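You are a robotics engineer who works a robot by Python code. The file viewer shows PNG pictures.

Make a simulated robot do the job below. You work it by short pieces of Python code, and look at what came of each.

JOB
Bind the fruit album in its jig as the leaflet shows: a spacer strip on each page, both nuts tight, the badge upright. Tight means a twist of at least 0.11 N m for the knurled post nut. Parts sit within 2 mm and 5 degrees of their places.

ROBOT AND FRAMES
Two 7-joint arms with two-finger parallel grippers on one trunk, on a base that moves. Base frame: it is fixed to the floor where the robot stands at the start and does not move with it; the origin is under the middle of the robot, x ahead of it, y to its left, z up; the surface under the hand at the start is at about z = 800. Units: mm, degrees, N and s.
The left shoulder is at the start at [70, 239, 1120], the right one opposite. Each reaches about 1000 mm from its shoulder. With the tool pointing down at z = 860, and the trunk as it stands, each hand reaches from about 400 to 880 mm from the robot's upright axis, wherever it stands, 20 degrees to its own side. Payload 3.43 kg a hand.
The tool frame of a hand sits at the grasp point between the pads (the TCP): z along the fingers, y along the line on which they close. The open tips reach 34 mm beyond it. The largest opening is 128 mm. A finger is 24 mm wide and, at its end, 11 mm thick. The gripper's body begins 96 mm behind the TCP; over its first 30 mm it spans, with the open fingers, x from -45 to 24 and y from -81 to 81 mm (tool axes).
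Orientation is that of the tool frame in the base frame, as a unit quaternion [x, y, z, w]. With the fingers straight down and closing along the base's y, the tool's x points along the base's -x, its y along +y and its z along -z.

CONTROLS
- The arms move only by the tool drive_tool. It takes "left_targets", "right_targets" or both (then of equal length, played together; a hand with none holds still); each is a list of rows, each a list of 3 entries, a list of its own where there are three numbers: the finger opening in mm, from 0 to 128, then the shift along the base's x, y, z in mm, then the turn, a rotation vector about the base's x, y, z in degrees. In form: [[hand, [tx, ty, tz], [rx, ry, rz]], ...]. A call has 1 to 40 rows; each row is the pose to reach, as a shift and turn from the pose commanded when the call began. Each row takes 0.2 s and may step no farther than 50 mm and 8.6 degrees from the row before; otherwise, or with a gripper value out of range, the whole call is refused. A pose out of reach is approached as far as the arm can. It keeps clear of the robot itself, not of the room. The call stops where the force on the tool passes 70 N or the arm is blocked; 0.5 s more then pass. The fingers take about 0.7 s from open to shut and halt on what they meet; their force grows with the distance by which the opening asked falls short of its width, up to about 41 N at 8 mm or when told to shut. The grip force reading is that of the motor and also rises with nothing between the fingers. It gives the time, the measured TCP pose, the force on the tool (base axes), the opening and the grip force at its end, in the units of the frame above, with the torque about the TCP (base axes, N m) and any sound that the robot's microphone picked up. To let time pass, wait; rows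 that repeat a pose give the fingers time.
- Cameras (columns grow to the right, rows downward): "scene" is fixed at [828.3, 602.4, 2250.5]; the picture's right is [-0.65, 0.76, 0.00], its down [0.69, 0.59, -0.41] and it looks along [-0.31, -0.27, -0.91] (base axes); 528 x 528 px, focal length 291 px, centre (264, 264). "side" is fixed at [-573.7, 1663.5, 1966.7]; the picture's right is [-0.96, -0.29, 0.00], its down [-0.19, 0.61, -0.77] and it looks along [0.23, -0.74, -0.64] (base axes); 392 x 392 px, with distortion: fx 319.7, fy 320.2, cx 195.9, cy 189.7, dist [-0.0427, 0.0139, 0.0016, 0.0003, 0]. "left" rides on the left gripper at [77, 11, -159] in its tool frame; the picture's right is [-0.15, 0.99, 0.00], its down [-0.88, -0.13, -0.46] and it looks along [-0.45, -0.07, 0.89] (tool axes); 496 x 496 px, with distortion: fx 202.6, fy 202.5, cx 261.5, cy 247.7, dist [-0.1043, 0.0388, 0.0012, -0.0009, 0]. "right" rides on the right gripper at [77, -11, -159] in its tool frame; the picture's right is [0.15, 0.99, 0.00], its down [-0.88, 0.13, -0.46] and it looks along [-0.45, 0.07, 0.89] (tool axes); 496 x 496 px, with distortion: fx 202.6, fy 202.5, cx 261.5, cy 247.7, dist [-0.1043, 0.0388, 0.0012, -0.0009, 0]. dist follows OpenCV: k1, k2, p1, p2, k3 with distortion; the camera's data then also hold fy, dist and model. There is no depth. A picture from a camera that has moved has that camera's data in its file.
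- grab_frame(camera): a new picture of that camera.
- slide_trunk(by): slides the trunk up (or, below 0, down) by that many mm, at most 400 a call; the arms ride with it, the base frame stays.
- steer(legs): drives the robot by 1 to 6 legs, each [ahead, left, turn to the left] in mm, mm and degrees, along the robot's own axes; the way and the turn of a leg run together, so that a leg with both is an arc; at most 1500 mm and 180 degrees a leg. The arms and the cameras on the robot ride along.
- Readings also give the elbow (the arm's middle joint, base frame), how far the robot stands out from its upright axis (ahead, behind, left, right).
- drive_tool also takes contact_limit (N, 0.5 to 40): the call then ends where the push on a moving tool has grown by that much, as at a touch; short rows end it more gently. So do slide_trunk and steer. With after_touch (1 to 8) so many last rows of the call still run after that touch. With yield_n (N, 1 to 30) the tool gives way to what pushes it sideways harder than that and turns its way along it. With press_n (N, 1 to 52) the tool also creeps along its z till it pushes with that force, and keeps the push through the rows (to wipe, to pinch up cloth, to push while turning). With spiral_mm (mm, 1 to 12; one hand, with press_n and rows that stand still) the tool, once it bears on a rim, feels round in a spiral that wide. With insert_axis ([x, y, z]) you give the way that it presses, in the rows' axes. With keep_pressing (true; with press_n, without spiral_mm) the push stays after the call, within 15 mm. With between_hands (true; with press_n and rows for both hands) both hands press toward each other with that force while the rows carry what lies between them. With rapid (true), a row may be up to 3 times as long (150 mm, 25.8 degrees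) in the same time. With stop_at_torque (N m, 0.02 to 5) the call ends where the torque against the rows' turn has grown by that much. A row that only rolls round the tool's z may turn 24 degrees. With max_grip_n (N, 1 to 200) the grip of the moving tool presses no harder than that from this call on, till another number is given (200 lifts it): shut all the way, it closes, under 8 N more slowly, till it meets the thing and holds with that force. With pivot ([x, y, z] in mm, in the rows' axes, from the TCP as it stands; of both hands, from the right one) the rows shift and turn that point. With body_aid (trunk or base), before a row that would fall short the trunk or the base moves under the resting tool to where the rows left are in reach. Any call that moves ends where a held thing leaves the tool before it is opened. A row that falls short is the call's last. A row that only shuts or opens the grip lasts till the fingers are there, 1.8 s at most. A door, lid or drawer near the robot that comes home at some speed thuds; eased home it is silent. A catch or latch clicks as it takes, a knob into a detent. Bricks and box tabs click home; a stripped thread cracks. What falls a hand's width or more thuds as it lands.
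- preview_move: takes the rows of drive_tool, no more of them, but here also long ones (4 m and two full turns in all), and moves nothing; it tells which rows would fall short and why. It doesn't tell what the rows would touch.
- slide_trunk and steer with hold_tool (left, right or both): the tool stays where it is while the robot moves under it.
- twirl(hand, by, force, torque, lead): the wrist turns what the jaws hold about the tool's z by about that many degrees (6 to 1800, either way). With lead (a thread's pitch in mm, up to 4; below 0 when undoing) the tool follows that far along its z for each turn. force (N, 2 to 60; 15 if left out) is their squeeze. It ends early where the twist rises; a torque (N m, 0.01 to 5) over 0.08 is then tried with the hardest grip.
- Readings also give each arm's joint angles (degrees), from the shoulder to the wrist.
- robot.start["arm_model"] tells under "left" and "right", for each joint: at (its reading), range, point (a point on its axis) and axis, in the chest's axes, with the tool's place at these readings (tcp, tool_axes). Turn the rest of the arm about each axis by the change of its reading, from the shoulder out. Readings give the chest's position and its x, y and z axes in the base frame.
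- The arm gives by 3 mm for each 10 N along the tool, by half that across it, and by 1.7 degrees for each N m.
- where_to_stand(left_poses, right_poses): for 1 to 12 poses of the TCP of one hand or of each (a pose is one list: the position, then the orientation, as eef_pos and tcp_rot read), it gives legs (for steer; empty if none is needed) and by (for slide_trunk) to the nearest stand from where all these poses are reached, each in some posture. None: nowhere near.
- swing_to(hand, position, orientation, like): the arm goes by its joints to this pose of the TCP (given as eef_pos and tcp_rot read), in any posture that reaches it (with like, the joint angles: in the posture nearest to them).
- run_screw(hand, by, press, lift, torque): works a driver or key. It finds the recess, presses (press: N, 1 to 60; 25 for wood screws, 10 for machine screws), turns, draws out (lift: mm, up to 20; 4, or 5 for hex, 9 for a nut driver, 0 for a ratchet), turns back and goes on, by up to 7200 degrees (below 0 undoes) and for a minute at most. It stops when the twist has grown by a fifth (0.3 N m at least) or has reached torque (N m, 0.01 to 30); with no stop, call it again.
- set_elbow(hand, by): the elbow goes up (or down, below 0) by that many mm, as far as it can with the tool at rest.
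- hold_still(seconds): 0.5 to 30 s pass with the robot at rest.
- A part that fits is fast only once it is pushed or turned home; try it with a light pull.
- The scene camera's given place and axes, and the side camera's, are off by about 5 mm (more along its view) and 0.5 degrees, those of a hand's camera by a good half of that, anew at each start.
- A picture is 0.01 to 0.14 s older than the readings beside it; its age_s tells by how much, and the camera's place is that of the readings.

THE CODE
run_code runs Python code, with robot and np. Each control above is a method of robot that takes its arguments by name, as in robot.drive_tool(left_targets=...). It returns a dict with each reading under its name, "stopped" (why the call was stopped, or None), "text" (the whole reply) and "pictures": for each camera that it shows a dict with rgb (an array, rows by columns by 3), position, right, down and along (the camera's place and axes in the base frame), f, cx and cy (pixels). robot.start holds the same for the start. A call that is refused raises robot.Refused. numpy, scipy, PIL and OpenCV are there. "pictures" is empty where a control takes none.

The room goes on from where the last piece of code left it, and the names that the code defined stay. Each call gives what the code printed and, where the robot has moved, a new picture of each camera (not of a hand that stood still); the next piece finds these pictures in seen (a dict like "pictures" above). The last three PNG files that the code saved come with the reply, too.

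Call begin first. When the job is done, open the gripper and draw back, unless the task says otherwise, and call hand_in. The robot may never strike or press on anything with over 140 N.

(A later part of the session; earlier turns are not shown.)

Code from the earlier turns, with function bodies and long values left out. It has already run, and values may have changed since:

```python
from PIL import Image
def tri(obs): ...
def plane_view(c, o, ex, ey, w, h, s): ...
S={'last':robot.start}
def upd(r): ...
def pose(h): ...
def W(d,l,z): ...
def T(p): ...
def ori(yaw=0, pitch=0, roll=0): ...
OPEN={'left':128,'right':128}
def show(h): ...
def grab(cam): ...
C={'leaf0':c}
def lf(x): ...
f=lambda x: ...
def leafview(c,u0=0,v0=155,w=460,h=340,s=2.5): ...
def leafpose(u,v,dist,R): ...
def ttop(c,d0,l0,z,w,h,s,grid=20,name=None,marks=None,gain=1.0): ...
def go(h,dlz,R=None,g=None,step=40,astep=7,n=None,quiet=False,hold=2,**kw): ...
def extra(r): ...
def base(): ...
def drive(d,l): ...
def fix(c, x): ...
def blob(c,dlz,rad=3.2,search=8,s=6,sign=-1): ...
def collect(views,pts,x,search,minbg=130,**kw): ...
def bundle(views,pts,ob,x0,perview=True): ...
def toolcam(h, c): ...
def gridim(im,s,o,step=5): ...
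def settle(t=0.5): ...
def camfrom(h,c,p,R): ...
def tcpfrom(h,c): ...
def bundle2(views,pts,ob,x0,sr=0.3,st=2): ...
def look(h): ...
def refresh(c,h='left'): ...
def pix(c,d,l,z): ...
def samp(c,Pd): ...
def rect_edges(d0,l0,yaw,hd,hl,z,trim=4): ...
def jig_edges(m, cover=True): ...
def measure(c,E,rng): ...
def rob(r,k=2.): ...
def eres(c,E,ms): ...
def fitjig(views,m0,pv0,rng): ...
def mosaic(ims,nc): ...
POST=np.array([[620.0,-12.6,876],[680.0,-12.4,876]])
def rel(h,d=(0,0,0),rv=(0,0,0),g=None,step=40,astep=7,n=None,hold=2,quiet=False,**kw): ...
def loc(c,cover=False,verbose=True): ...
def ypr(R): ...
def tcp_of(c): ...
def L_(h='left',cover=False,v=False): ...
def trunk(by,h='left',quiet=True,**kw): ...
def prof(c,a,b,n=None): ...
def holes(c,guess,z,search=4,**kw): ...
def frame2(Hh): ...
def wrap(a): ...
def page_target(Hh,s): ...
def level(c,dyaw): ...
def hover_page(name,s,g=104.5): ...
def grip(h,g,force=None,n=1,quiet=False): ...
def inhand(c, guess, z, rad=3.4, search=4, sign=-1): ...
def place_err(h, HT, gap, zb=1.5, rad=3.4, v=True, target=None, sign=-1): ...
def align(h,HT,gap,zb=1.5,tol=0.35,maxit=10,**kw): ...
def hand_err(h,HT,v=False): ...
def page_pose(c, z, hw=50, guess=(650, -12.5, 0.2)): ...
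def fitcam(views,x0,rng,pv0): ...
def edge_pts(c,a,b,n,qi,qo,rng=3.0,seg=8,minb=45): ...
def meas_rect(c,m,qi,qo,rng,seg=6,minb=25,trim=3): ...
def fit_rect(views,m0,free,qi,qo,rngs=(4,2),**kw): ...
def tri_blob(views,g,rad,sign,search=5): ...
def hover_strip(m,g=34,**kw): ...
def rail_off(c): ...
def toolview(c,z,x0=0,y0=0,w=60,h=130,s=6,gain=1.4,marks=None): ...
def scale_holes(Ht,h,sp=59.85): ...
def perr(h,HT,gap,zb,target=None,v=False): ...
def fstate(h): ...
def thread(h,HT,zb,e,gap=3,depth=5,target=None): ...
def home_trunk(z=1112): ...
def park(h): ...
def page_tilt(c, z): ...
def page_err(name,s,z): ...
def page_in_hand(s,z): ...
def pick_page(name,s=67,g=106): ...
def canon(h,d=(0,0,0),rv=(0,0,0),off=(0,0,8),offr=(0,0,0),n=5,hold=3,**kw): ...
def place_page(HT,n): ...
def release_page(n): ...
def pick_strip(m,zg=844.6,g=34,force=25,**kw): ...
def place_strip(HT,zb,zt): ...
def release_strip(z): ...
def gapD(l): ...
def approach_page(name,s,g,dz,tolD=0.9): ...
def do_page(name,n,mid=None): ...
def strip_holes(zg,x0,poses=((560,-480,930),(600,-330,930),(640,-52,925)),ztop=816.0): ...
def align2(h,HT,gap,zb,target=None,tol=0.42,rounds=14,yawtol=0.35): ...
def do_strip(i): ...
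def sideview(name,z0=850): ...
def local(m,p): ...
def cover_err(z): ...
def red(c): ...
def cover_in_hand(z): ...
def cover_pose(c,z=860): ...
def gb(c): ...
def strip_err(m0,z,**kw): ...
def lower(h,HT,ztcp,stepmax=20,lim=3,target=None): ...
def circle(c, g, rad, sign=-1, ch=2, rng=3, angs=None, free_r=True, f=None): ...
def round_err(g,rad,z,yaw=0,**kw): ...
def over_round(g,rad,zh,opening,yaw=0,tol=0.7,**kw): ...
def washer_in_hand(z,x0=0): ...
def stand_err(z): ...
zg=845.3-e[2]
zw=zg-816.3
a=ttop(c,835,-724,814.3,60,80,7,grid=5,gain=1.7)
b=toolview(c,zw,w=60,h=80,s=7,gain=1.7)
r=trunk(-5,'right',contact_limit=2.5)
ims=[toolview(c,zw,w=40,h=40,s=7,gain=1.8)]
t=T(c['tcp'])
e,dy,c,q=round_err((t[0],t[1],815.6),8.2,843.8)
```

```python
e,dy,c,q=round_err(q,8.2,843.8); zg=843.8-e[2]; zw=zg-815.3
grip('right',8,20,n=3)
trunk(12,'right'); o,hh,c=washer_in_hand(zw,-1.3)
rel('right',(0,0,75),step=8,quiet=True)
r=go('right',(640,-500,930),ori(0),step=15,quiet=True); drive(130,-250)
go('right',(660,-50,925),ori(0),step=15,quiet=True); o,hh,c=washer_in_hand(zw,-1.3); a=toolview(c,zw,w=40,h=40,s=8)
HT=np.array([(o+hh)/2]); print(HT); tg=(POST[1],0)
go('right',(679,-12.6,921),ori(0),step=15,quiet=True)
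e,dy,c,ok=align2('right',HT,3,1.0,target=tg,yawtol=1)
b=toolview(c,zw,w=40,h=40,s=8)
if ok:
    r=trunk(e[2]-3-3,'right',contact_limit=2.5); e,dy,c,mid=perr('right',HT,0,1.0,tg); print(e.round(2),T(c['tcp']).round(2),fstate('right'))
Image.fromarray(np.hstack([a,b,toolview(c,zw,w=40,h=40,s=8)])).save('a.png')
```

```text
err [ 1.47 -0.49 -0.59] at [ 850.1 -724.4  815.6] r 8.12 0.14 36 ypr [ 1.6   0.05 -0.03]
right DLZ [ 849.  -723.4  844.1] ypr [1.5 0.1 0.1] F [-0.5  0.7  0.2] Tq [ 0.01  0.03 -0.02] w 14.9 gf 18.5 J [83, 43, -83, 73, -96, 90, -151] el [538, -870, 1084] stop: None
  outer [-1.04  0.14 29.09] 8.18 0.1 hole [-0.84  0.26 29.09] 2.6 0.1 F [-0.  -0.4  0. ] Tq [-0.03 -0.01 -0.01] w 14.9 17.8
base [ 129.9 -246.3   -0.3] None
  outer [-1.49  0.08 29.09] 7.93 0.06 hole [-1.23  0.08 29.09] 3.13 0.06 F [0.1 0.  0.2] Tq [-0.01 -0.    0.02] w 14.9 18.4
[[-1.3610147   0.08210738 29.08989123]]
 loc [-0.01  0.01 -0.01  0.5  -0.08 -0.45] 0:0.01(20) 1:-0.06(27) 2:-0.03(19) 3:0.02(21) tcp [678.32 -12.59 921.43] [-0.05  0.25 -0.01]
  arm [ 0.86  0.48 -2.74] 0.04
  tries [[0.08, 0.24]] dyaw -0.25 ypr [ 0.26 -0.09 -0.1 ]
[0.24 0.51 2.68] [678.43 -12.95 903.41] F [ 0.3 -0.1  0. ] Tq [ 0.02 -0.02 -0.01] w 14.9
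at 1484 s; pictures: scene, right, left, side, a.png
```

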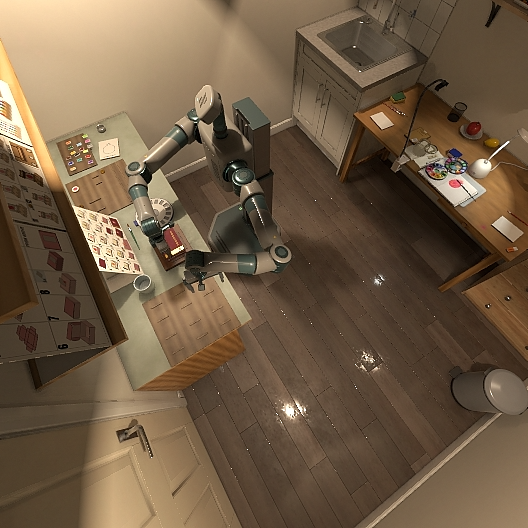

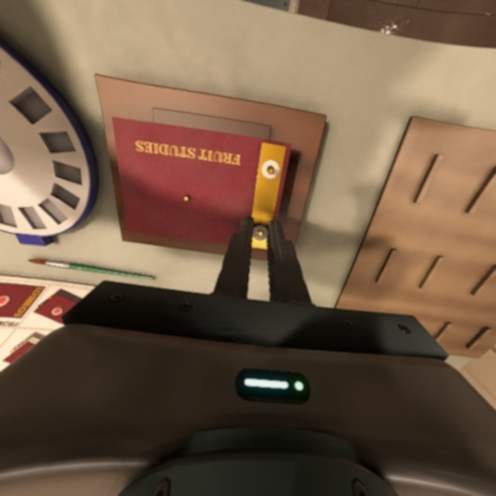

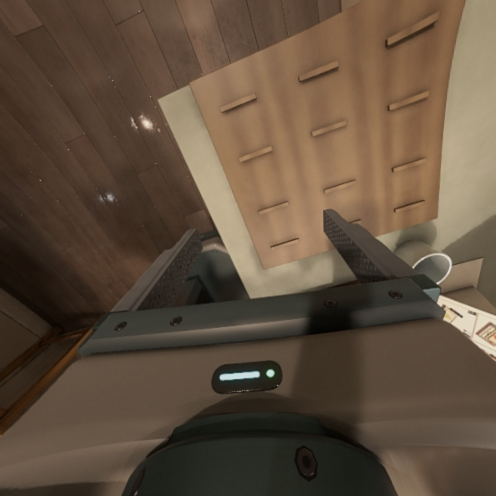

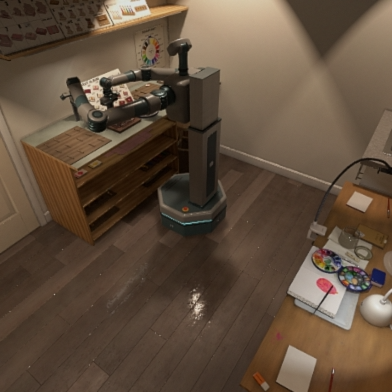

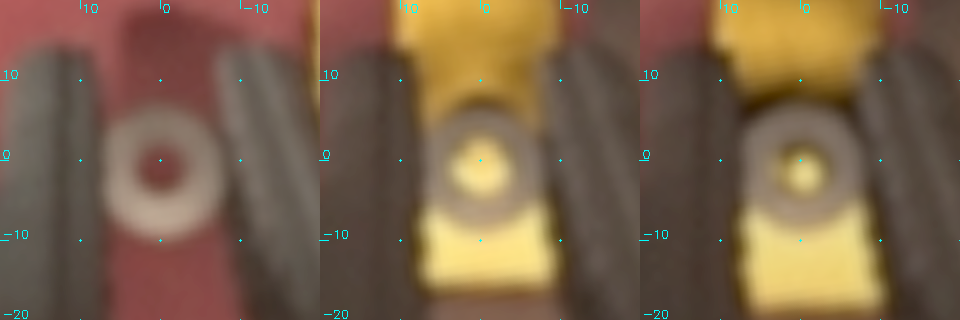

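```python
r=trunk(-3.0,'right',contact_limit=4); e,dy,c,mid=perr('right',HT,0,1.0,tg); print(e.round(2),T(c['tcp']).round(2),fstate('right'))
if e[2]>3:
    grip('right',22,n=3,quiet=True); trunk(30,'right'); go('right',(690,-12.5,925),ori(0),g=60,quiet=True); settle(); c=loc(look('right'))
    ttop(c,650,-12.6,866.7,60,120,6,grid=10,marks=[(620,-12.6,8),(680,-12.4,8)],name='a.png')
```

```text
[-0.33  0.15  5.83] [679.02 -12.6  900.26] F [ 0.5 -0.   0.2] Tq [0.   0.   0.01] w 14.9
 loc [ 0.02  0.02 -0.01  0.47 -0.8  -0.2 ] 0:0.05(22) 1:-0.08(27) 2:0.06(17) 3:0.10(21) tcp [689.46 -13.67 926.83] [-0.1  -0.11  0.12]
at 1489 s; pictures: scene, right, left, side, a.png
```

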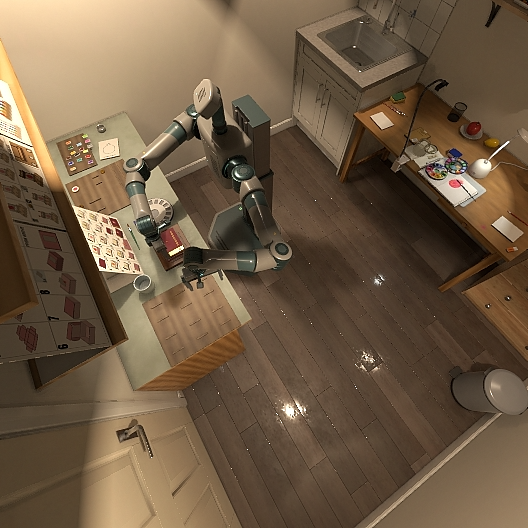

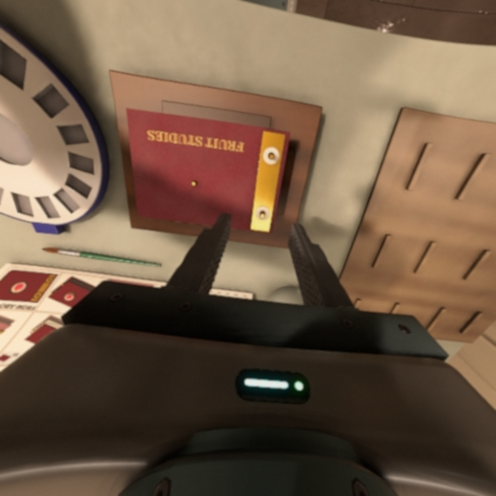

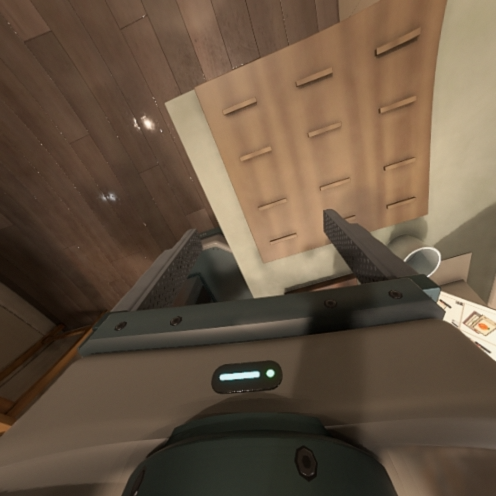

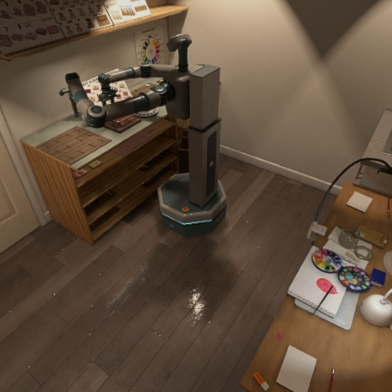

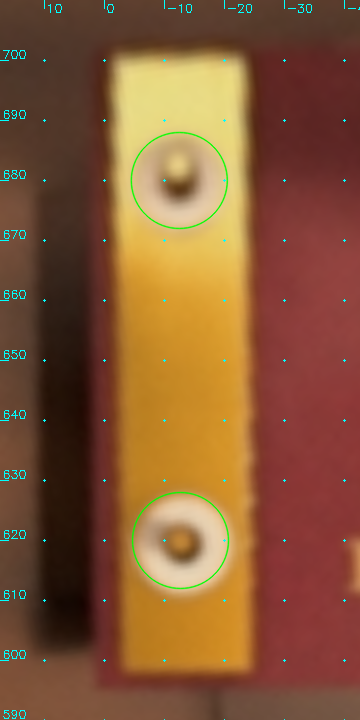

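```python
go('right',(660,-60,985),ori(0),quiet=True); park('right'); home_trunk()
drive(135,-360)
NV=[]
for dlz,o in [((860,-785,880),(0,0)),((798,-795,880),(0,0)),((798,-795,880),(-90,0))]:
    go('right',(dlz[0],dlz[1],920),ori(*o),g=50,quiet=True); go('right',dlz,ori(*o),quiet=True); settle(); NV.append(look('right'))
ob_=[]
for c in NV:
    b=blob(c,(798,-795,818),rad=2.3,search=4); print(b['p'].round(2),b['r'].round(2),round(b['con'])); ob_.append((c,b['uv']))
p,e=tri(ob_); print(T(p),e)
Image.fromarray(np.hstack([ttop(c,798,-795,818,40,40,9,grid=5,gain=1.3) for c in NV])).save('a.png')
```

```text
base [ 133.9 -361.6    0. ] None
[ 797.87 -795.93  818.  ] 2.98 119
[ 798.65 -795.54  818.  ] 2.79 73
[ 798.81 -794.58  818.  ] 2.8 111
[ 798.66119728 -795.51546733  816.49064392] [array([0.3, 0.8]), array([ 0. , -0.4]), array([-0.2,  0.3])]
at 1507 s; pictures: scene, right, left, side, a.png
```

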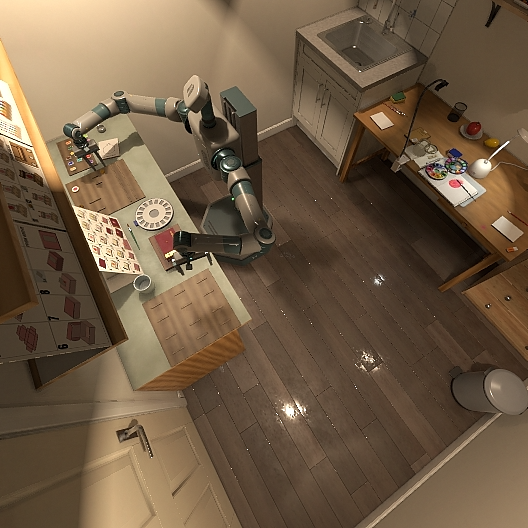

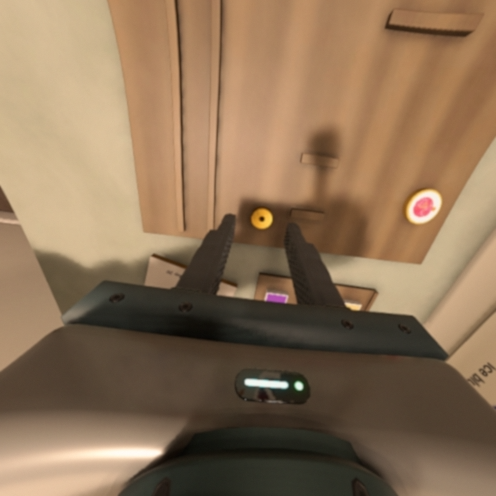

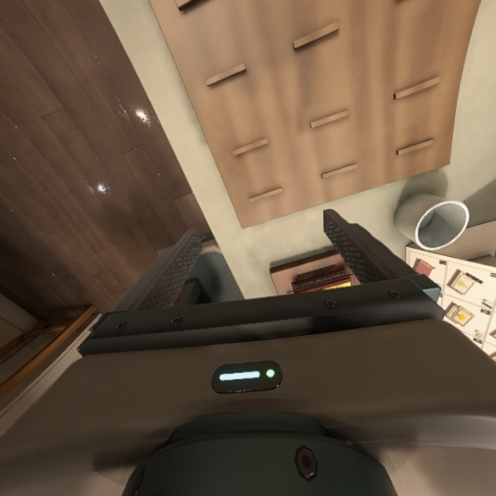

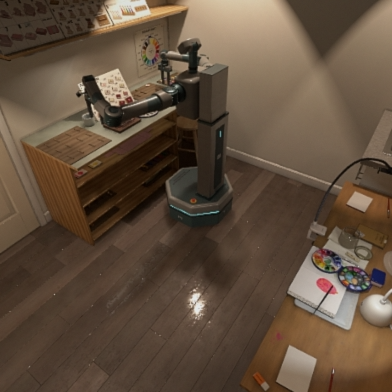

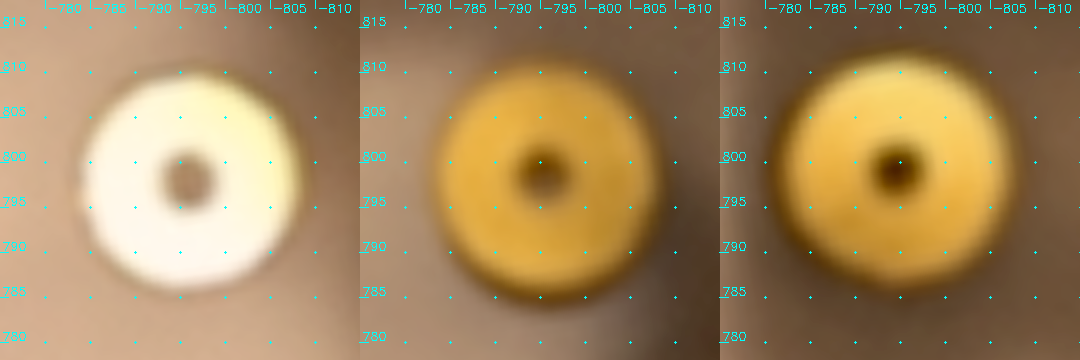

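```python
def nut_err(g,z,yaw=0,pitch=0):
    settle(); c=look('right'); b=blob(c,(g[0],g[1],818.1),rad=2.8,search=4); q=b['p']
    q2,r2,mad,n=circle(c,q,12,ch=0,rng=2)
    p=T(c['tcp']); a=ypr(c['R']); e=np.array([q[0]-p[0],q[1]-p[1],z-p[2]])
    print(' err',e.round(2),'at',q.round(1),'outer-hole',(q2-q)[:2].round(2),r2.round(1),'ypr',a.round(2)); return e,wrap(yaw-a[0]),c,q
def nut_in_hand(z):
    settle(); c=look('right'); B,cc=inhand(c,[(0,0)],z,rad=2.8,search=3); b=B[0]
    q,r,mad,n=circle(cc,(0,0,-z),12,ch=0,rng=2,angs=np.r_[-60:61:8,120:241:8])
    print('  hole',b['t'].round(2) if b else None,(round(b['con']),b['r'].round(1)) if b else '','outer',(q*[1,-1,-1]).round(2),r.round(2),fstate('right'),S['last']['right_gripper_force']); return (b['t'] if b else None),c
def pick_nut(g,yaw=0):
    go('right',(g[0],g[1],900),ori(yaw),g=36,quiet=True)
    go('right',(g[0],g[1],866),ori(yaw),step=20,quiet=True); rel('right',(0,0,-2),n=4,quiet=True)
    e,dy,c,q=nut_err(g,856,yaw); rel('right',e,level(c,dy),n=4,quiet=True)
    e,dy,c,q=nut_err(q,856,yaw); rel('right',e*0.5,level(c,dy)*0.5,n=4,quiet=True)
    r=trunk(-11.5,'right',contact_limit=2.5)
    for i in range(8):
        e,dy,c,q=nut_err(q,844.4,yaw)
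        if abs(e[0])<0.4 and abs(e[1])<0.8 and abs(e[2])<0.8: break
        rel('right',e*0.5,n=4,quiet=True,contact_limit=3)
    zg=844.4-e[2]; grip('right',15,20,n=3); z=zg-818.1
    nut_in_hand(z); trunk(12,'right'); t,c=nut_in_hand(z); return z,t,c
zn,t,c=pick_nut((798.5,-795.3))
Image.fromarray(toolview(c,zn,w=50,h=50,s=8)).save('a.png')
```

```text
err [ 0.22  1.09 -8.14] at [ 798.7 -796.6  818.1] outer-hole [-0.59  0.1 ] 11.9 ypr [-0.09  0.38  0.17]
 err [-0.43 -0.42  0.04] at [ 798.4 -796.5  818.1] outer-hole [-0.4   0.79] 12.1 ypr [ 0.05  0.   -0.2 ]
 err [-0.09 -2.05  1.53] at [ 797.7 -798.2  818.1] outer-hole [-0.07  2.01] 12.1 ypr [-0.08 -0.02 -0.17]
 err [-0.09 -1.52 -0.1 ] at [ 798.2 -797.9  818.1] outer-hole [-0.18  2.03] 12.2 ypr [-0.07  0.03 -0.17]
 err [-0.26 -1.23  0.2 ] at [ 798.9 -799.3  818.1] outer-hole [-0.65  2.21] 12.2 ypr [-0.   -0.02 -0.19]
 err [ 0.71  0.63 -1.31] at [ 798.3 -798.8  818.1] outer-hole [-0.21  1.76] 12.2 ypr [-0.01 -0.03 -0.19]
 err [-0.2  -0.34  0.74] at [ 798.2 -799.   818.1] outer-hole [-0.74  2.21] 12.2 ypr [-0.05  0.02 -0.22]
right DLZ [ 798.3 -798.4  844.3] ypr [-0.1 -0.   0. ] F [ 0.3 -0.2  0.5] Tq [ 0.03 -0.01  0.01] w 22.5 gf 19.7 J [82, 54, -80, 83, -95, 92, -152] el [483, -930, 1070] stop: None
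  hole [ 0.17 -3.84 25.56] (12, np.float64(3.7)) outer [ 1.39 -0.55 25.56] 11.92 F [-0.1  0.   0.4] Tq [-0.01 -0.    0.  ] w 22.5 19.3
  hole [ 1.22 -2.83 25.56] (7, np.float64(4.4)) outer [ 1.37 -0.7  25.56] 11.97 F [-0.2  0.1 -0.5] Tq [ 0.04  0.   -0.03] w 22.5 19.2
at 1529 s; pictures: scene, right, side, a.png
```

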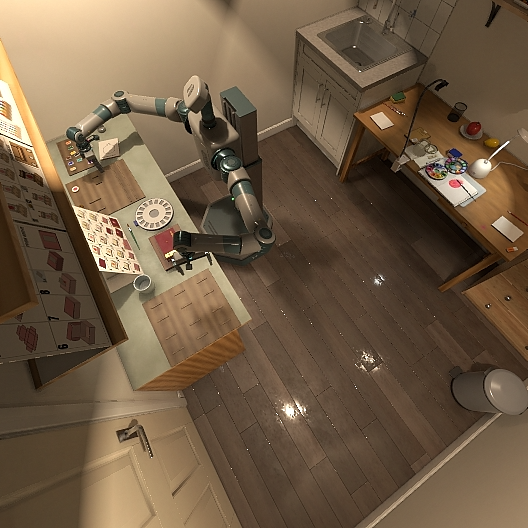

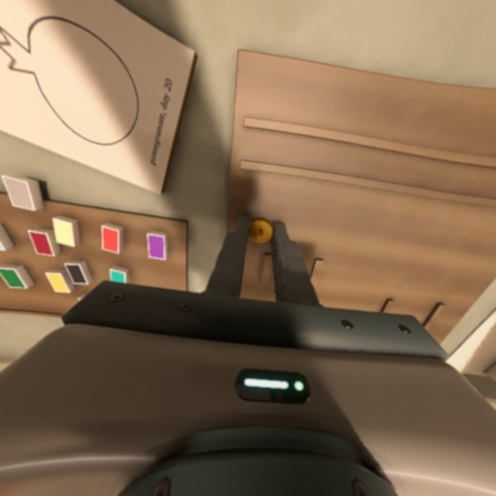

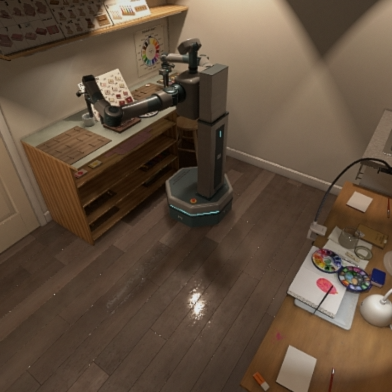

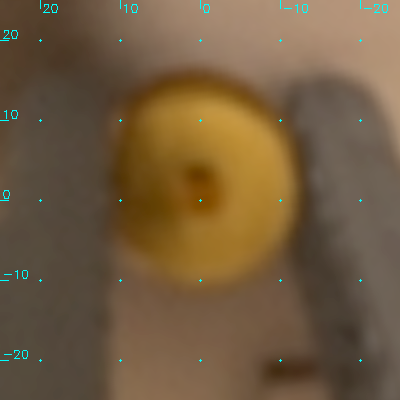

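```python
def nut_err(g,z,yaw=0,pitch=0):
    settle(); c=look('right'); q,r2,mad,n=circle(c,(g[0],g[1],818.1),12,ch=0,rng=2.5)
    p=T(c['tcp']); a=ypr(c['R']); e=np.array([q[0]-p[0],q[1]-p[1],z-p[2]])
    print(' err',e.round(2),'at',q.round(1),r2.round(1),mad.round(2),'ypr',a.round(2)); return e,wrap(yaw-a[0]),c,q
def nut_in_hand(z):
    settle(); c=look('right'); _,cc=inhand(c,[],z)
    q,r,mad,n=circle(cc,(0,0,-z),12,ch=0,rng=2,angs=np.r_[-60:61:8,120:241:8])
    print('  outer',(q*[1,-1,-1]).round(2),r.round(2),mad.round(2),fstate('right'),S['last']['right_gripper_force']); return q*[1,-1,-1],c
def centre_grip_nut(q,yaw=0):
    for i in range(10):
        e,dy,c,q=nut_err(q,844.4,yaw); et=T(c['R'].inv().apply(W(*e))*0)+c['R'].inv().apply(W(e[0],e[1],0))
        if abs(et[0])<0.35 and abs(et[1])<1 and abs(e[2])<0.8: break
        rel('right',e*0.5,n=4,quiet=True,contact_limit=3)
    zg=844.4-e[2]; grip('right',15,20,n=3,quiet=True); z=zg-818.1
    nut_in_hand(z); trunk(12,'right'); t,c=nut_in_hand(z); return z,t,c
trunk(-13,'right',contact_limit=2.5); grip('right',34,n=3,quiet=True); p=T(pose('right')[0])
zn,t,c=centre_grip_nut((p[0]-1.3,p[1]))
Image.fromarray(toolview(c,zn,w=50,h=50,s=8,marks=[(0,0,12),(0,0,3)])).save('a.png')
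```

```text
err [-0.74 -0.46  0.97] at [ 797.1 -799.7  818.1] 12.1 0.17 ypr [-0.05  0.01  0.04]
 err [-1.06  0.34 -0.26] at [ 798.  -799.   818.1] 12.2 0.16 ypr [-0.01  0.07  0.08]
 err [-0.37 -0.52 -0.4 ] at [ 797.3 -800.8  818.1] 12.2 0.18 ypr [-0.1  -0.01  0.06]
 err [ 0.06 -0.54  0.05] at [ 797.8 -799.3  818.1] 12.2 0.26 ypr [-0.05  0.04  0.06]
  outer [-0.42 -0.45 26.25] 12.21 0.21 F [-1.8 -0.5  1.9] Tq [0.02 0.02 0.02] w 22.3 20.0
  outer [-0.31 -0.24 26.25] 12.06 0.23 F [-0.3 -0.  -0.2] Tq [-0.01 -0.    0.  ] w 22.3 19.7
at 1541 s; pictures: scene, side, a.png
```

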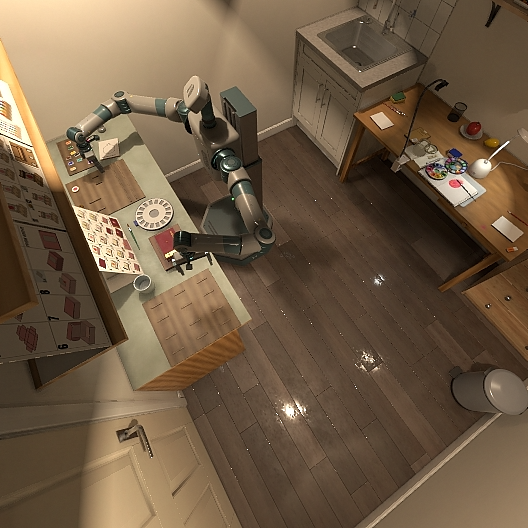

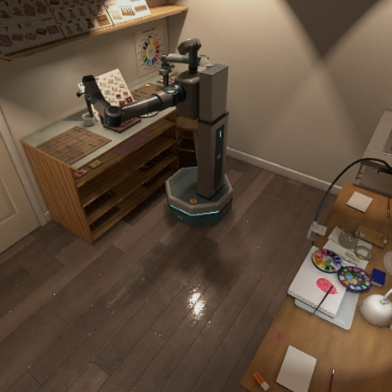

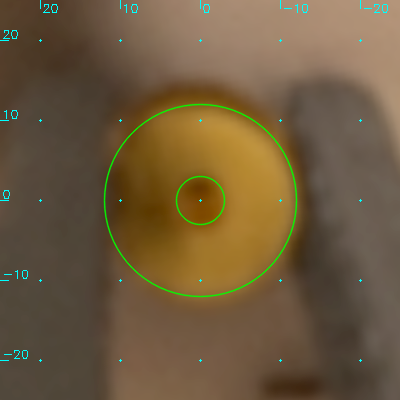

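```python
rel('right',(0,0,85),step=10,quiet=True)
r=go('right',(640,-500,940),ori(0),step=20,quiet=True); drive(130,-250)
go('right',(670,-50,935),ori(0),step=20,quiet=True); t,c=nut_in_hand(zn); a=toolview(c,zn,w=40,h=40,s=8,marks=[(0,0,12),(0,0,3)])
HT=np.array([[-0.25,0.05,zn]]); tg=(POST[1],0)
go('right',(680,-12.6,928),ori(0),step=15,quiet=True)
e,dy,c,ok=align2('right',HT,2.5,10,target=tg,yawtol=1,tol=0.35)
if ok:
    r=trunk(e[2]-2.5-4,'right',contact_limit=2.5); e,dy,c,mid=perr('right',HT,0,10,tg); print(e.round(2),T(c['tcp']).round(2),fstate('right'))
Image.fromarray(np.hstack([a,toolview(c,zn,w=40,h=40,s=8,marks=[(0,0,12),(0,0,3)])])).save('a.png')
```

```text
base [ 135.4 -247.1   -0.1] None
  outer [-0.77  0.15 26.25] 11.99 0.07 F [ 0.3 -0.4 -0.5] Tq [0.01 0.03 0.04] w 22.3 19.7
 loc [ 0.    0.01 -0.03  0.24 -0.45 -0.5 ] 0:0.03(21) 1:-0.10(27) 2:0.04(19) 3:0.06(21) tcp [680.69 -13.22 928.05] [0.05 0.09 0.02]
  arm [-0.2   0.62 -0.64] -0.07
  tries [[0.26, 0.89], [0.32, -0.28], [0.49, 0.03], [0.19, -0.01], [-0.38, 0.65], [-0.68, 0.9], [-0.79, -0.1], [-0.35, 0.03], [0.29, 0.55], [0.31, 0.94], [-0.3, 1.2], [-0.31, 0.99], [-0.06, 0.23]] dyaw -0.06 ypr [ 0.07  0.08 -0.06]
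[0.01 0.52 4.09] [679.7  -12.98 908.16] F [ 0.1 -0.4 -0.1] Tq [0.   0.   0.03] w 22.3
at 1608 s; pictures: scene, right, left, side, a.png
```

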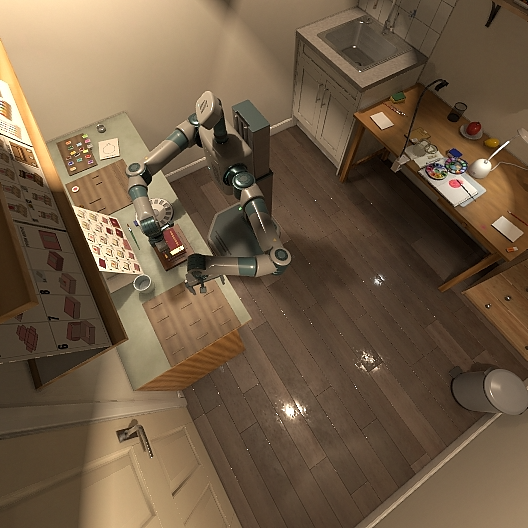

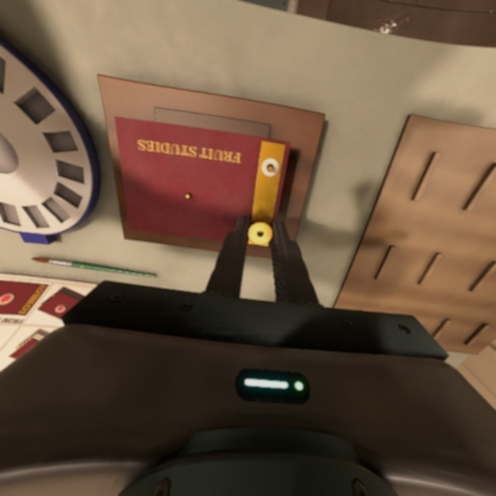

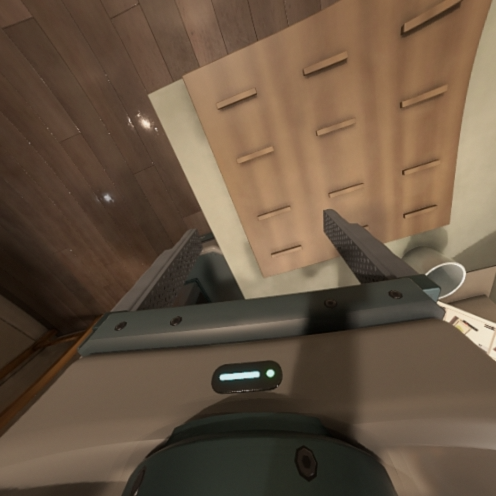

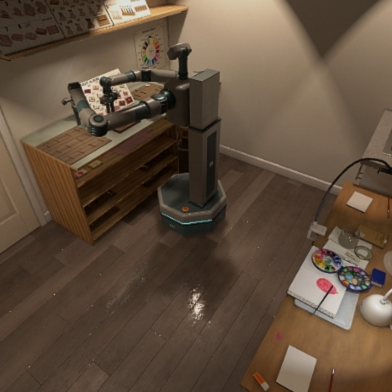

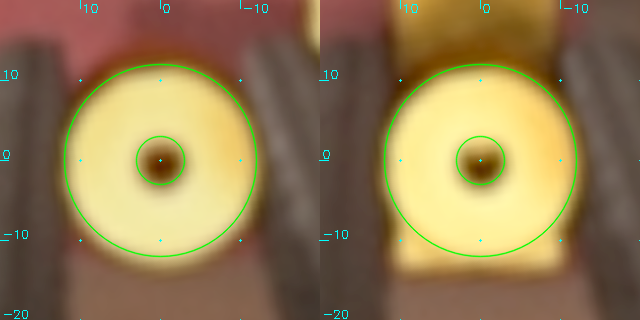

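```python
r=trunk(-5,'right',contact_limit=2.5); e,dy,c,mid=perr('right',HT,0,10,tg); print(e.round(2),T(c['tcp']).round(2),fstate('right'))
r=trunk(-1,'right'); e,dy,c,mid=perr('right',HT,0,10,tg); print(e.round(2),T(c['tcp']).round(2),fstate('right'))
t,c2=nut_in_hand(zn)
Image.fromarray(toolview(c,zn,w=40,h=40,s=8,marks=[(0,0,12),(0,0,3)])).save('a.png')
```

```text
right DLZ [679.  -11.9 906.3] ypr [ 0. -0.  0.] F [-0.8 -1.1  0.9] Tq [0.04 0.01 0.03] w 22.3 gf 19.2 J [90, -15, -84, 69, -92, 96, -96] el [606, -345, 1114] stop: the force on the tool changed by as much as was asked; the commanded pose is now the measured one
[-0.06 -0.15  5.7 ] [679.82 -12.26 906.55] F [-1.2 -0.8  0.8] Tq [-0.    0.01  0.  ] w 22.3
[-0.12 -0.05  5.74] [679.87 -12.4  906.51] F [-0.   1.7  2.7] Tq [-0.    0.04 -0.01] w 22.3
  outer [-0.82  0.14 26.25] 12.09 0.04 F [-0.   1.6  2.9] Tq [-0.01  0.03 -0.03] w 22.3 19.7
at 1611 s; pictures: scene, side, a.png
```

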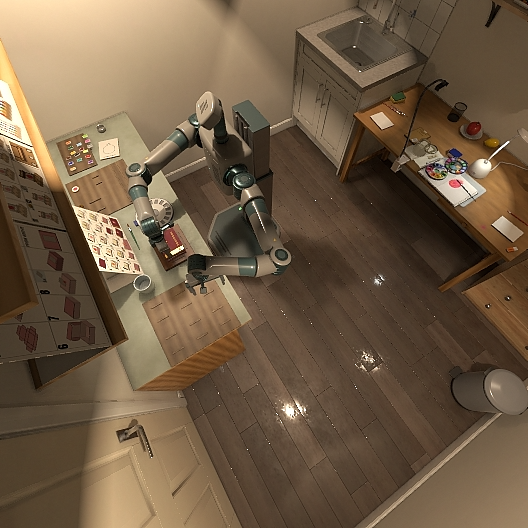

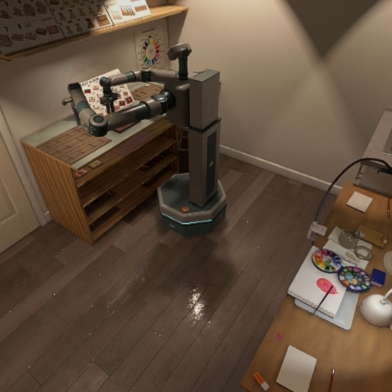

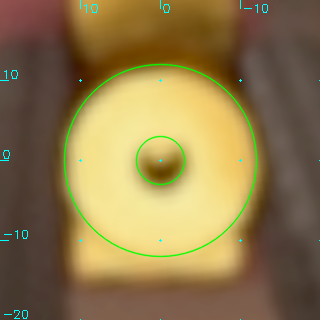

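```python
def roll(h,deg,step=12,**kw):
    n=int(np.ceil(abs(deg)/step)); _,R=pose(h); ax=np.array([0,0,-1.0])
    rows=[[float(OPEN[h]),[0,0,0],list(map(float,ax*deg*i/n))] for i in range(1,n+1)]
    r=upd(robot.drive_tool(**{h+'_targets':rows+[rows[-1]]},**kw)); show(h); extra(r); return r
r=roll('right',170,press_n=3,stop_at_torque=0.1)
e,dy,c,mid=perr('right',HT,0,10,tg,v=True); print(e.round(2),T(c['tcp']).round(2),fstate('right'))
t,c2=nut_in_hand(zn)
Image.fromarray(toolview(c,zn,w=40,h=40,s=8,marks=[(0,0,12),(0,0,3)])).save('a.png')
```

```text
right DLZ [682.  -12.5 904.8] ypr [-170.2   -0.1   -0. ] F [ 3.3 -0.2  0.1] Tq [ 0.05 -0.03 -0.02] w 22.3 gf 19.6 J [90, -15, -84, 69, -92, 96, 74] el [606, -346, 1113] stop: None
 loc [-0.08 -0.04 -0.03 -0.64  1.71  0.25] 1:-0.29(9) 2:0.07(20) 3:0.26(4) tcp [680.22 -12.77 906.21] [-170.07    0.02    0.  ]
[0.03 0.47 6.04] [680.22 -12.77 906.21] F [ 4.1 -0.2  0.5] Tq [ 0.04 -0.04  0.  ] w 22.3
  outer [ 2.62  0.89 26.25] 10.92 0.15 F [ 4.2 -0.6  0.4] Tq [ 0.05 -0.05  0.01] w 22.3 19.8
at 1616 s; pictures: scene, right, side, a.png
```

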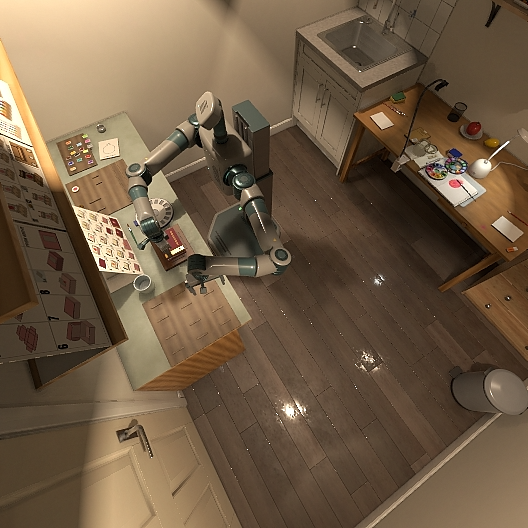

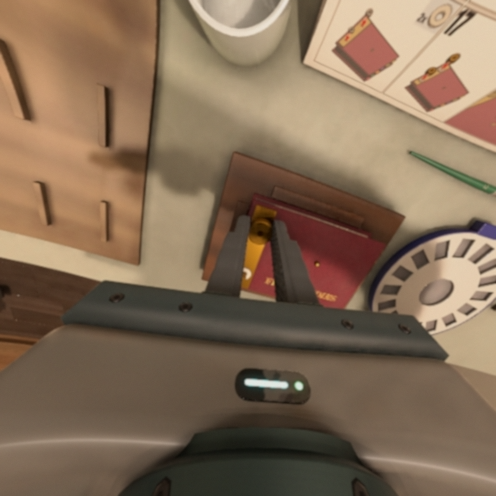

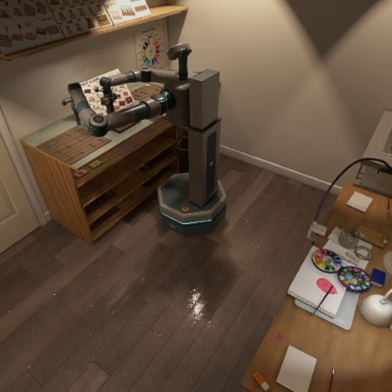

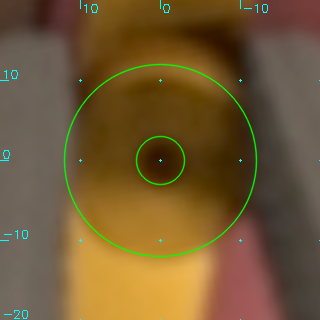

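```python
def nut_z(post,zg,c=None):
    if c is None: settle(); c=loc(look('right'),False,False)
    q,r,mad,n=circle(c,(post[0],post[1],zg),12,ch=1,rng=2); cp=T(c['position'])
    u=q[:2]-cp[:2]; k=((np.array(post[:2])-cp[:2])@u)/(u@u); z=cp[2]+(zg-cp[2])*k
    print(' nut centre',q.round(2),'r',r.round(2),mad.round(2),'top z if on the axis',z.round(2),'tcp',T(c['tcp']).round(2),ypr(c['R']).round(1)); return z,c
grip('right',32,n=3,quiet=True); roll('right',-170,step=20)
z,c=nut_z(POST[1],880); a=ttop(c,680,-12.4,880,40,40,8,grid=10,marks=[(680,-12.4,12),(680,-12.4,3)])
e=np.array([680,-12.4,906.2])-T(c['tcp']); print(e.round(2))
if np.linalg.norm(e)>0.5: rel('right',e*0.6,n=4,quiet=True); z,c=nut_z(POST[1],880)
r=upd(robot.twirl(hand='right',by=360,force=15,lead=0.8,torque=0.06)); show('right'); extra(r); OPEN['right']=r['right_grip_width']
z,c=nut_z(POST[1],879.5)
Image.fromarray(np.hstack([a,ttop(c,680,-12.4,880,40,40,8,grid=10,marks=[(680,-12.4,12),(680,-12.4,3)])])).save('a.png')
```

```text
right DLZ [678.3 -11.8 904.5] ypr [ 0.4  0.2 -0.1] F [ 0.5 -0.9  0.1] Tq [ 0.02 -0.02 -0.01] w 32.4 gf 0.0 J [92, -15, -86, 69, -90, 94, -96] el [608, -343, 1121] stop: None
 nut centre [679.66 -13.26 880.  ] r 12.02 0.08 top z if on the axis 878.96 tcp [678.66 -12.01 905.39] [ 0.3  0.3 -0.1]
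[ 1.34 -0.39  0.81]
 nut centre [679.59 -13.38 880.  ] r 11.97 0.06 top z if on the axis 878.74 tcp [680.53 -12.25 906.18] [ 0.2  0.3 -0.1]
right DLZ [681.  -10.8 903.9] ypr [-179.9    0.1    0.1] F [ 0.5  0.6 -0.3] Tq [-0.03  0.03  0.  ] w 37.6 gf 0.1 J [95, -15, -91, 68, -85, 90, 83] el [607, -348, 1142] stop: None
   > fingers rolled: 360.0
   > strokes: 3
 nut centre [681.56 -12.59 879.5 ] r 11.85 0.07 top z if on the axis 875.92 tcp [679.94 -12.08 905.33] [-179.8    0.3    0.1]
at 1642 s; pictures: scene, right, side, a.png
```

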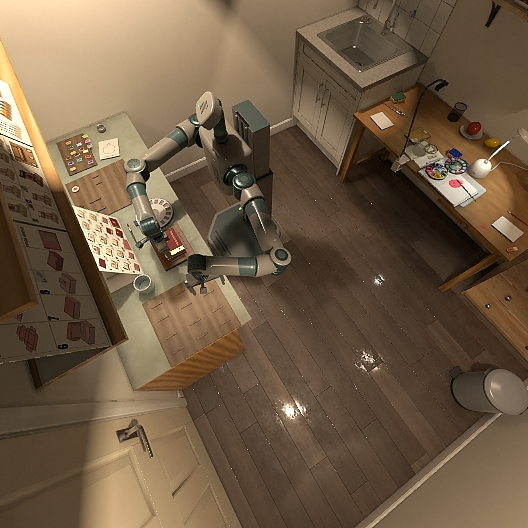

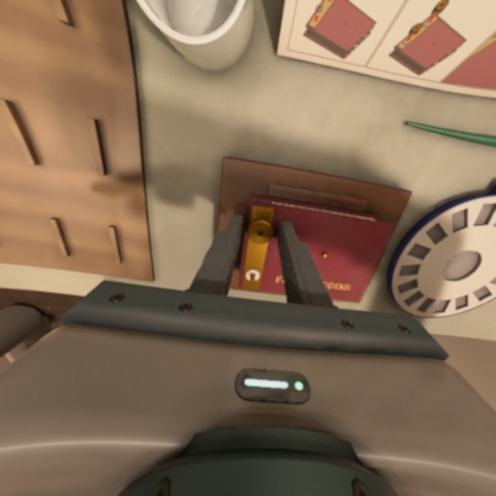

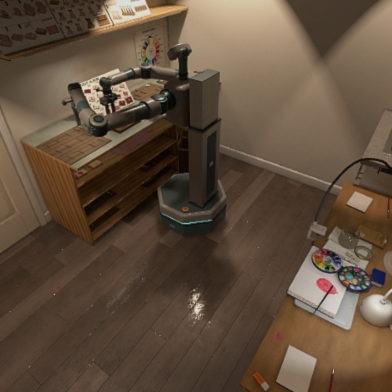

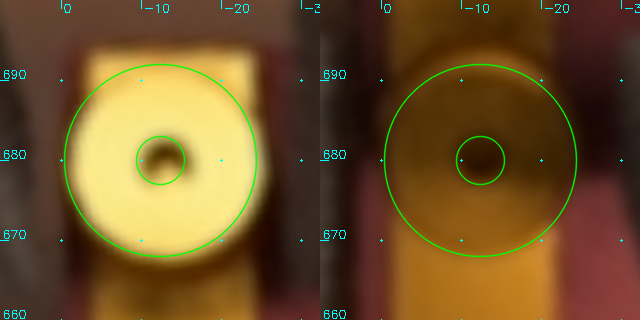

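```python
def right_aside():
    trunk(40,'right'); a=ypr(pose('right')[1])[0]; j=S['last']['right_joint angles'][6]
    rel('right',(0,-40,30),quiet=True)
    back=-(j+95); 
    if abs(back)>10: roll('right',back,step=20)
    go('right',(660,-420,985),ori(0),quiet=True); home_trunk()
def sideview(name,z0=868,zt=893,l0=-12.5,w=110,h=40,s=11):
    R=ori(-100,62)
    go('left',(640,100,980),ori(-100,20),g=128,quiet=True)
    go('left',(640,-70,960),R,quiet=True)
    go('left',(640,-75,zt),R,contact_limit=5,quiet=True); settle()
    c=look('left'); C[name]=c; print('cam',T(c['position']).round())
    im=plane_view(c,W(650,l0,z0),W(-1,0,0),W(0,0,-1),w,h,s)
    go('left',(640,-70,975),R,quiet=True); go('left',(580,300,1020),ori(-100,0),quiet=True)
    return gridim(im,s,(0,0),5)
right_aside()
Image.fromarray(sideview('side3',870)).save('a.png')
```

```text
right DLZ [679.7 -52.1 975. ] ypr [-1.5  0.1  0. ] F [-0.2  0.2  0.1] Tq [ 0.02 -0.02  0.  ] w 37.6 gf 0.0 J [94, -9, -85, 76, -87, 95, -93] el [618, -388, 1183] stop: None
cam [684.  98. 897.]
at 1663 s; pictures: scene, right, left, side, a.png
```

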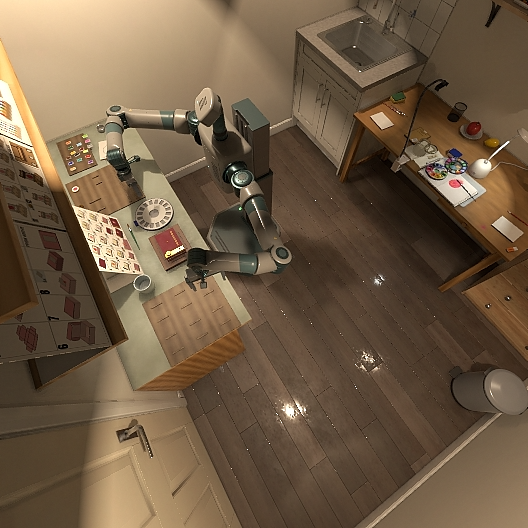

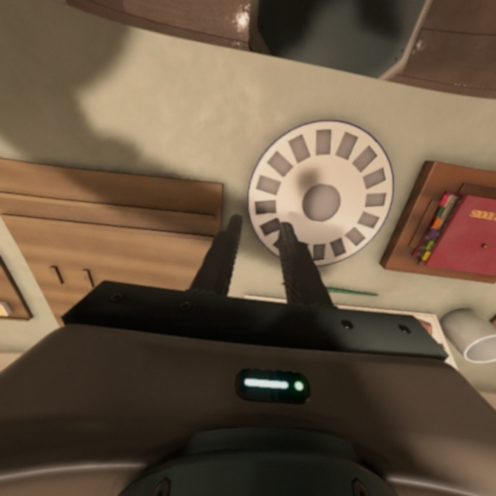

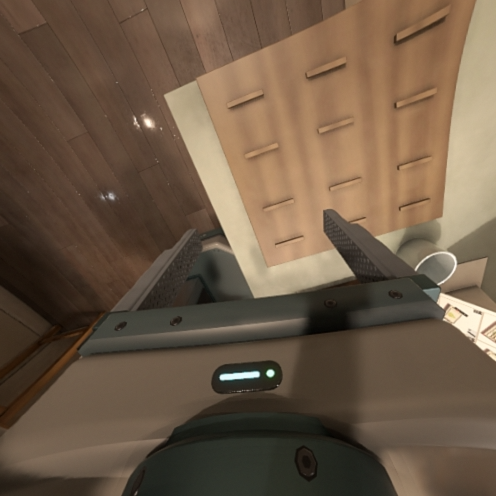

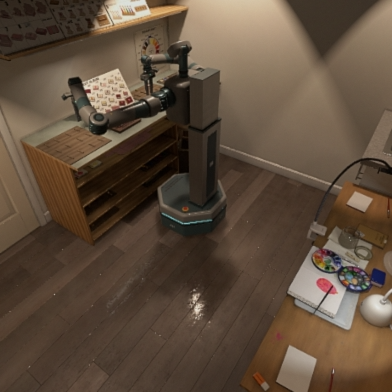

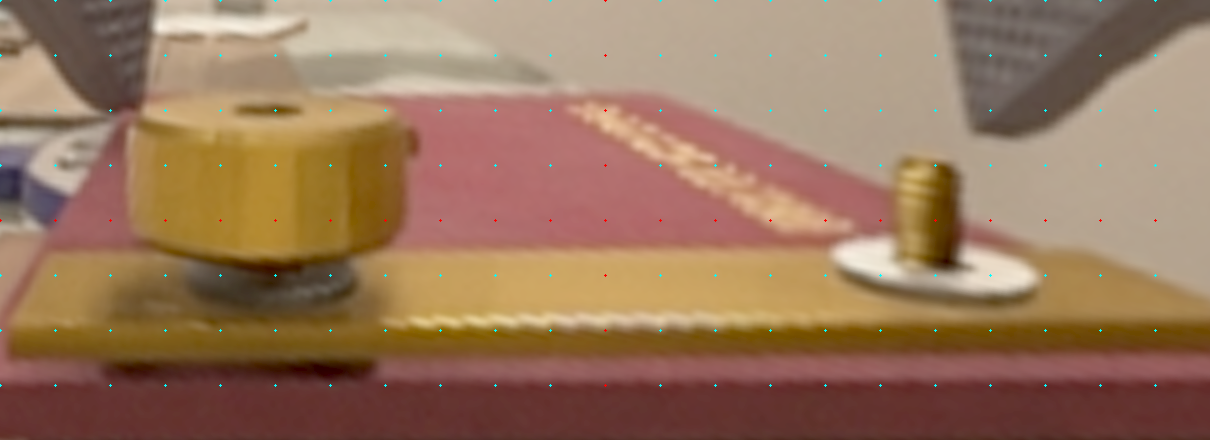

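```python
def over_post(k,z,yaw=0,g=34,tol=0.35):
    tg=(POST[k],yaw); H0_=np.array([[0,0,0.]])
    go('right',(POST[k][0],POST[k][1],z+30),ori(yaw),g=g,quiet=True)
    go('right',(POST[k][0],POST[k][1],z+14),ori(yaw),n=4,quiet=True)
    e,dy,c,mid=perr('right',H0_,z+14-876,0,tg); rel('right',e,level(c,dy),n=4,quiet=True)
    e,dy,c,mid=perr('right',H0_,z-876,0,tg); rel('right',(e[0]*.5,e[1]*.5,0),n=4,quiet=True)
    trunk(e[2],'right',contact_limit=3)
    for i in range(10):
        e,dy,c,mid=perr('right',H0_,z-876,0,tg)
        if np.hypot(*e[:2])<tol+0.04*i and abs(e[2])<0.7: break
        rel('right',e*0.5,level(c,0)*(0.6 if np.abs(ypr(c['R'])[1:]).max()>0.25 else 0),n=4,quiet=True,contact_limit=3)
    print('over post: e',e.round(2),'tries',i,ypr(c['R']).round(2)); return c
c=over_post(1,905.5)
z,c=nut_z(POST[1],880,c)
grip('right',15,15,n=3); settle(); c=loc(look('right'),False,False); print(T(c['tcp']).round(2),fstate('right'))
for by in (1,1,-2):
    trunk(by,'right',contact_limit=8); settle(1); c=loc(look('right'),False,False); print(T(c['tcp']).round(2),fstate('right'))
```

```text
over post: e [-0.06  0.26  0.44] tries 3 [0.07 0.08 0.11]
 nut centre [679.5  -13.07 880.  ] r 11.95 0.06 top z if on the axis 878.62 tcp [680.06 -12.66 905.06] [0.1 0.1 0.1]
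right DLZ [679.4 -11.6 904.8] ypr [ 0.1 -0.2 -0. ] F [-1.1  0.3 -0.1] Tq [0.03 0.01 0.01] w 22.8 gf 12.6 J [92, -15, -87, 69, -90, 93, -96] el [610, -347, 1120] stop: None
[679.77 -12.16 904.85] F [-1.7 -0.9 -0. ] Tq [0.   0.   0.01] w 22.8
[680.41 -12.16 904.8 ] F [-1.2 -1.3 -2.3] Tq [0.04 0.01 0.01] w 22.8
[679.73 -12.33 905.8 ] F [ 0.3 -0.3 -3.4] Tq [ 0.04 -0.03  0.03] w 22.8
[680.32 -12.18 904.93] F [-0.6 -0.8 -0.2] Tq [-0.02  0.04  0.03] w 22.8
at 1686 s; pictures: scene, right, left, side
```

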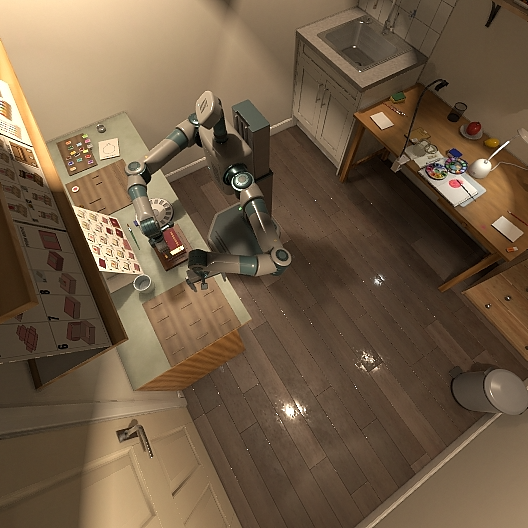

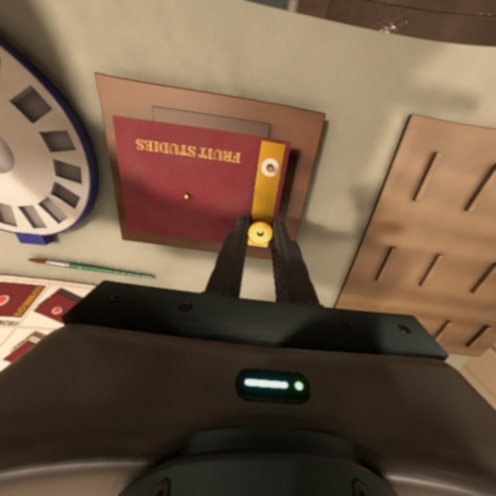

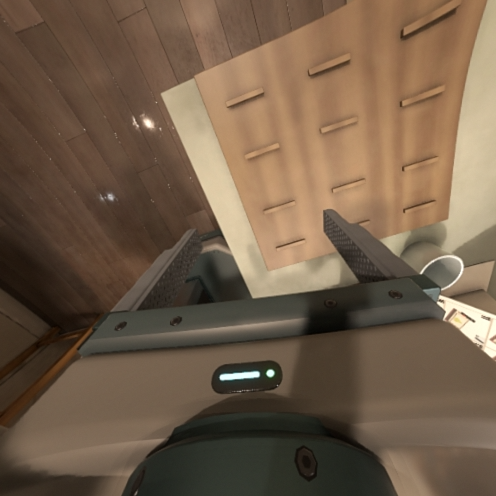

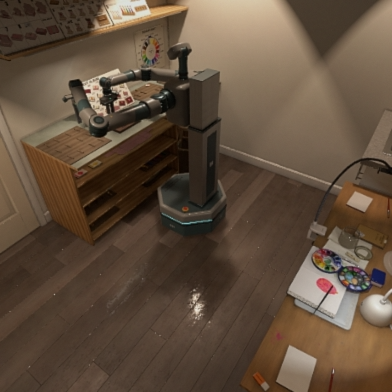

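```python
def twirl(by,**kw):
    r=upd(robot.twirl(hand='right',by=by,**kw)); show('right'); extra(r); OPEN['right']=round(r['right_grip_width']); return r
def wrist_home():
    a=ypr(pose('right')[1])[0]; j=S['last']['right_joint angles'][6]; back=-(j+96)
    back=back+wrap(a-back)  # exact turn to yaw 0
    if abs(back)>1: roll('right',back,step=20)
r=twirl(720,force=15,lead=0.8,torque=0.06)
wrist_home(); z,c=nut_z(POST[1],879)
Image.fromarray(ttop(c,680,-12.4,879,40,40,8,grid=10,marks=[(680,-12.4,12),(680,-12.4,3)])).save('a.png')
```

```text
right DLZ [680.8 -10.8 901.5] ypr [-180.    -0.2    0.1] F [-0.4 -0.8  0. ] Tq [ 0.05 -0.02  0.01] w 35.6 gf 0.0 J [96, -15, -92, 69, -84, 88, 84] el [605, -345, 1149] stop: None
   > fingers rolled: 720.0
   > strokes: 5
right DLZ [680.7 -11.  901.8] ypr [ 0.  -0.3 -0.2] F [ 0.3 -0.1  0.1] Tq [ 0.01 -0.03  0.01] w 35.6 gf 0.0 J [93, -15, -89, 68, -87, 91, -96] el [606, -347, 1134] stop: None
 nut centre [679.48 -12.32 879.  ] r 11.9 0.09 top z if on the axis 877.8 tcp [679.98 -12.36 902.58] [-0.1 -0.3 -0.2]
at 1726 s; pictures: scene, right, side, a.png
```

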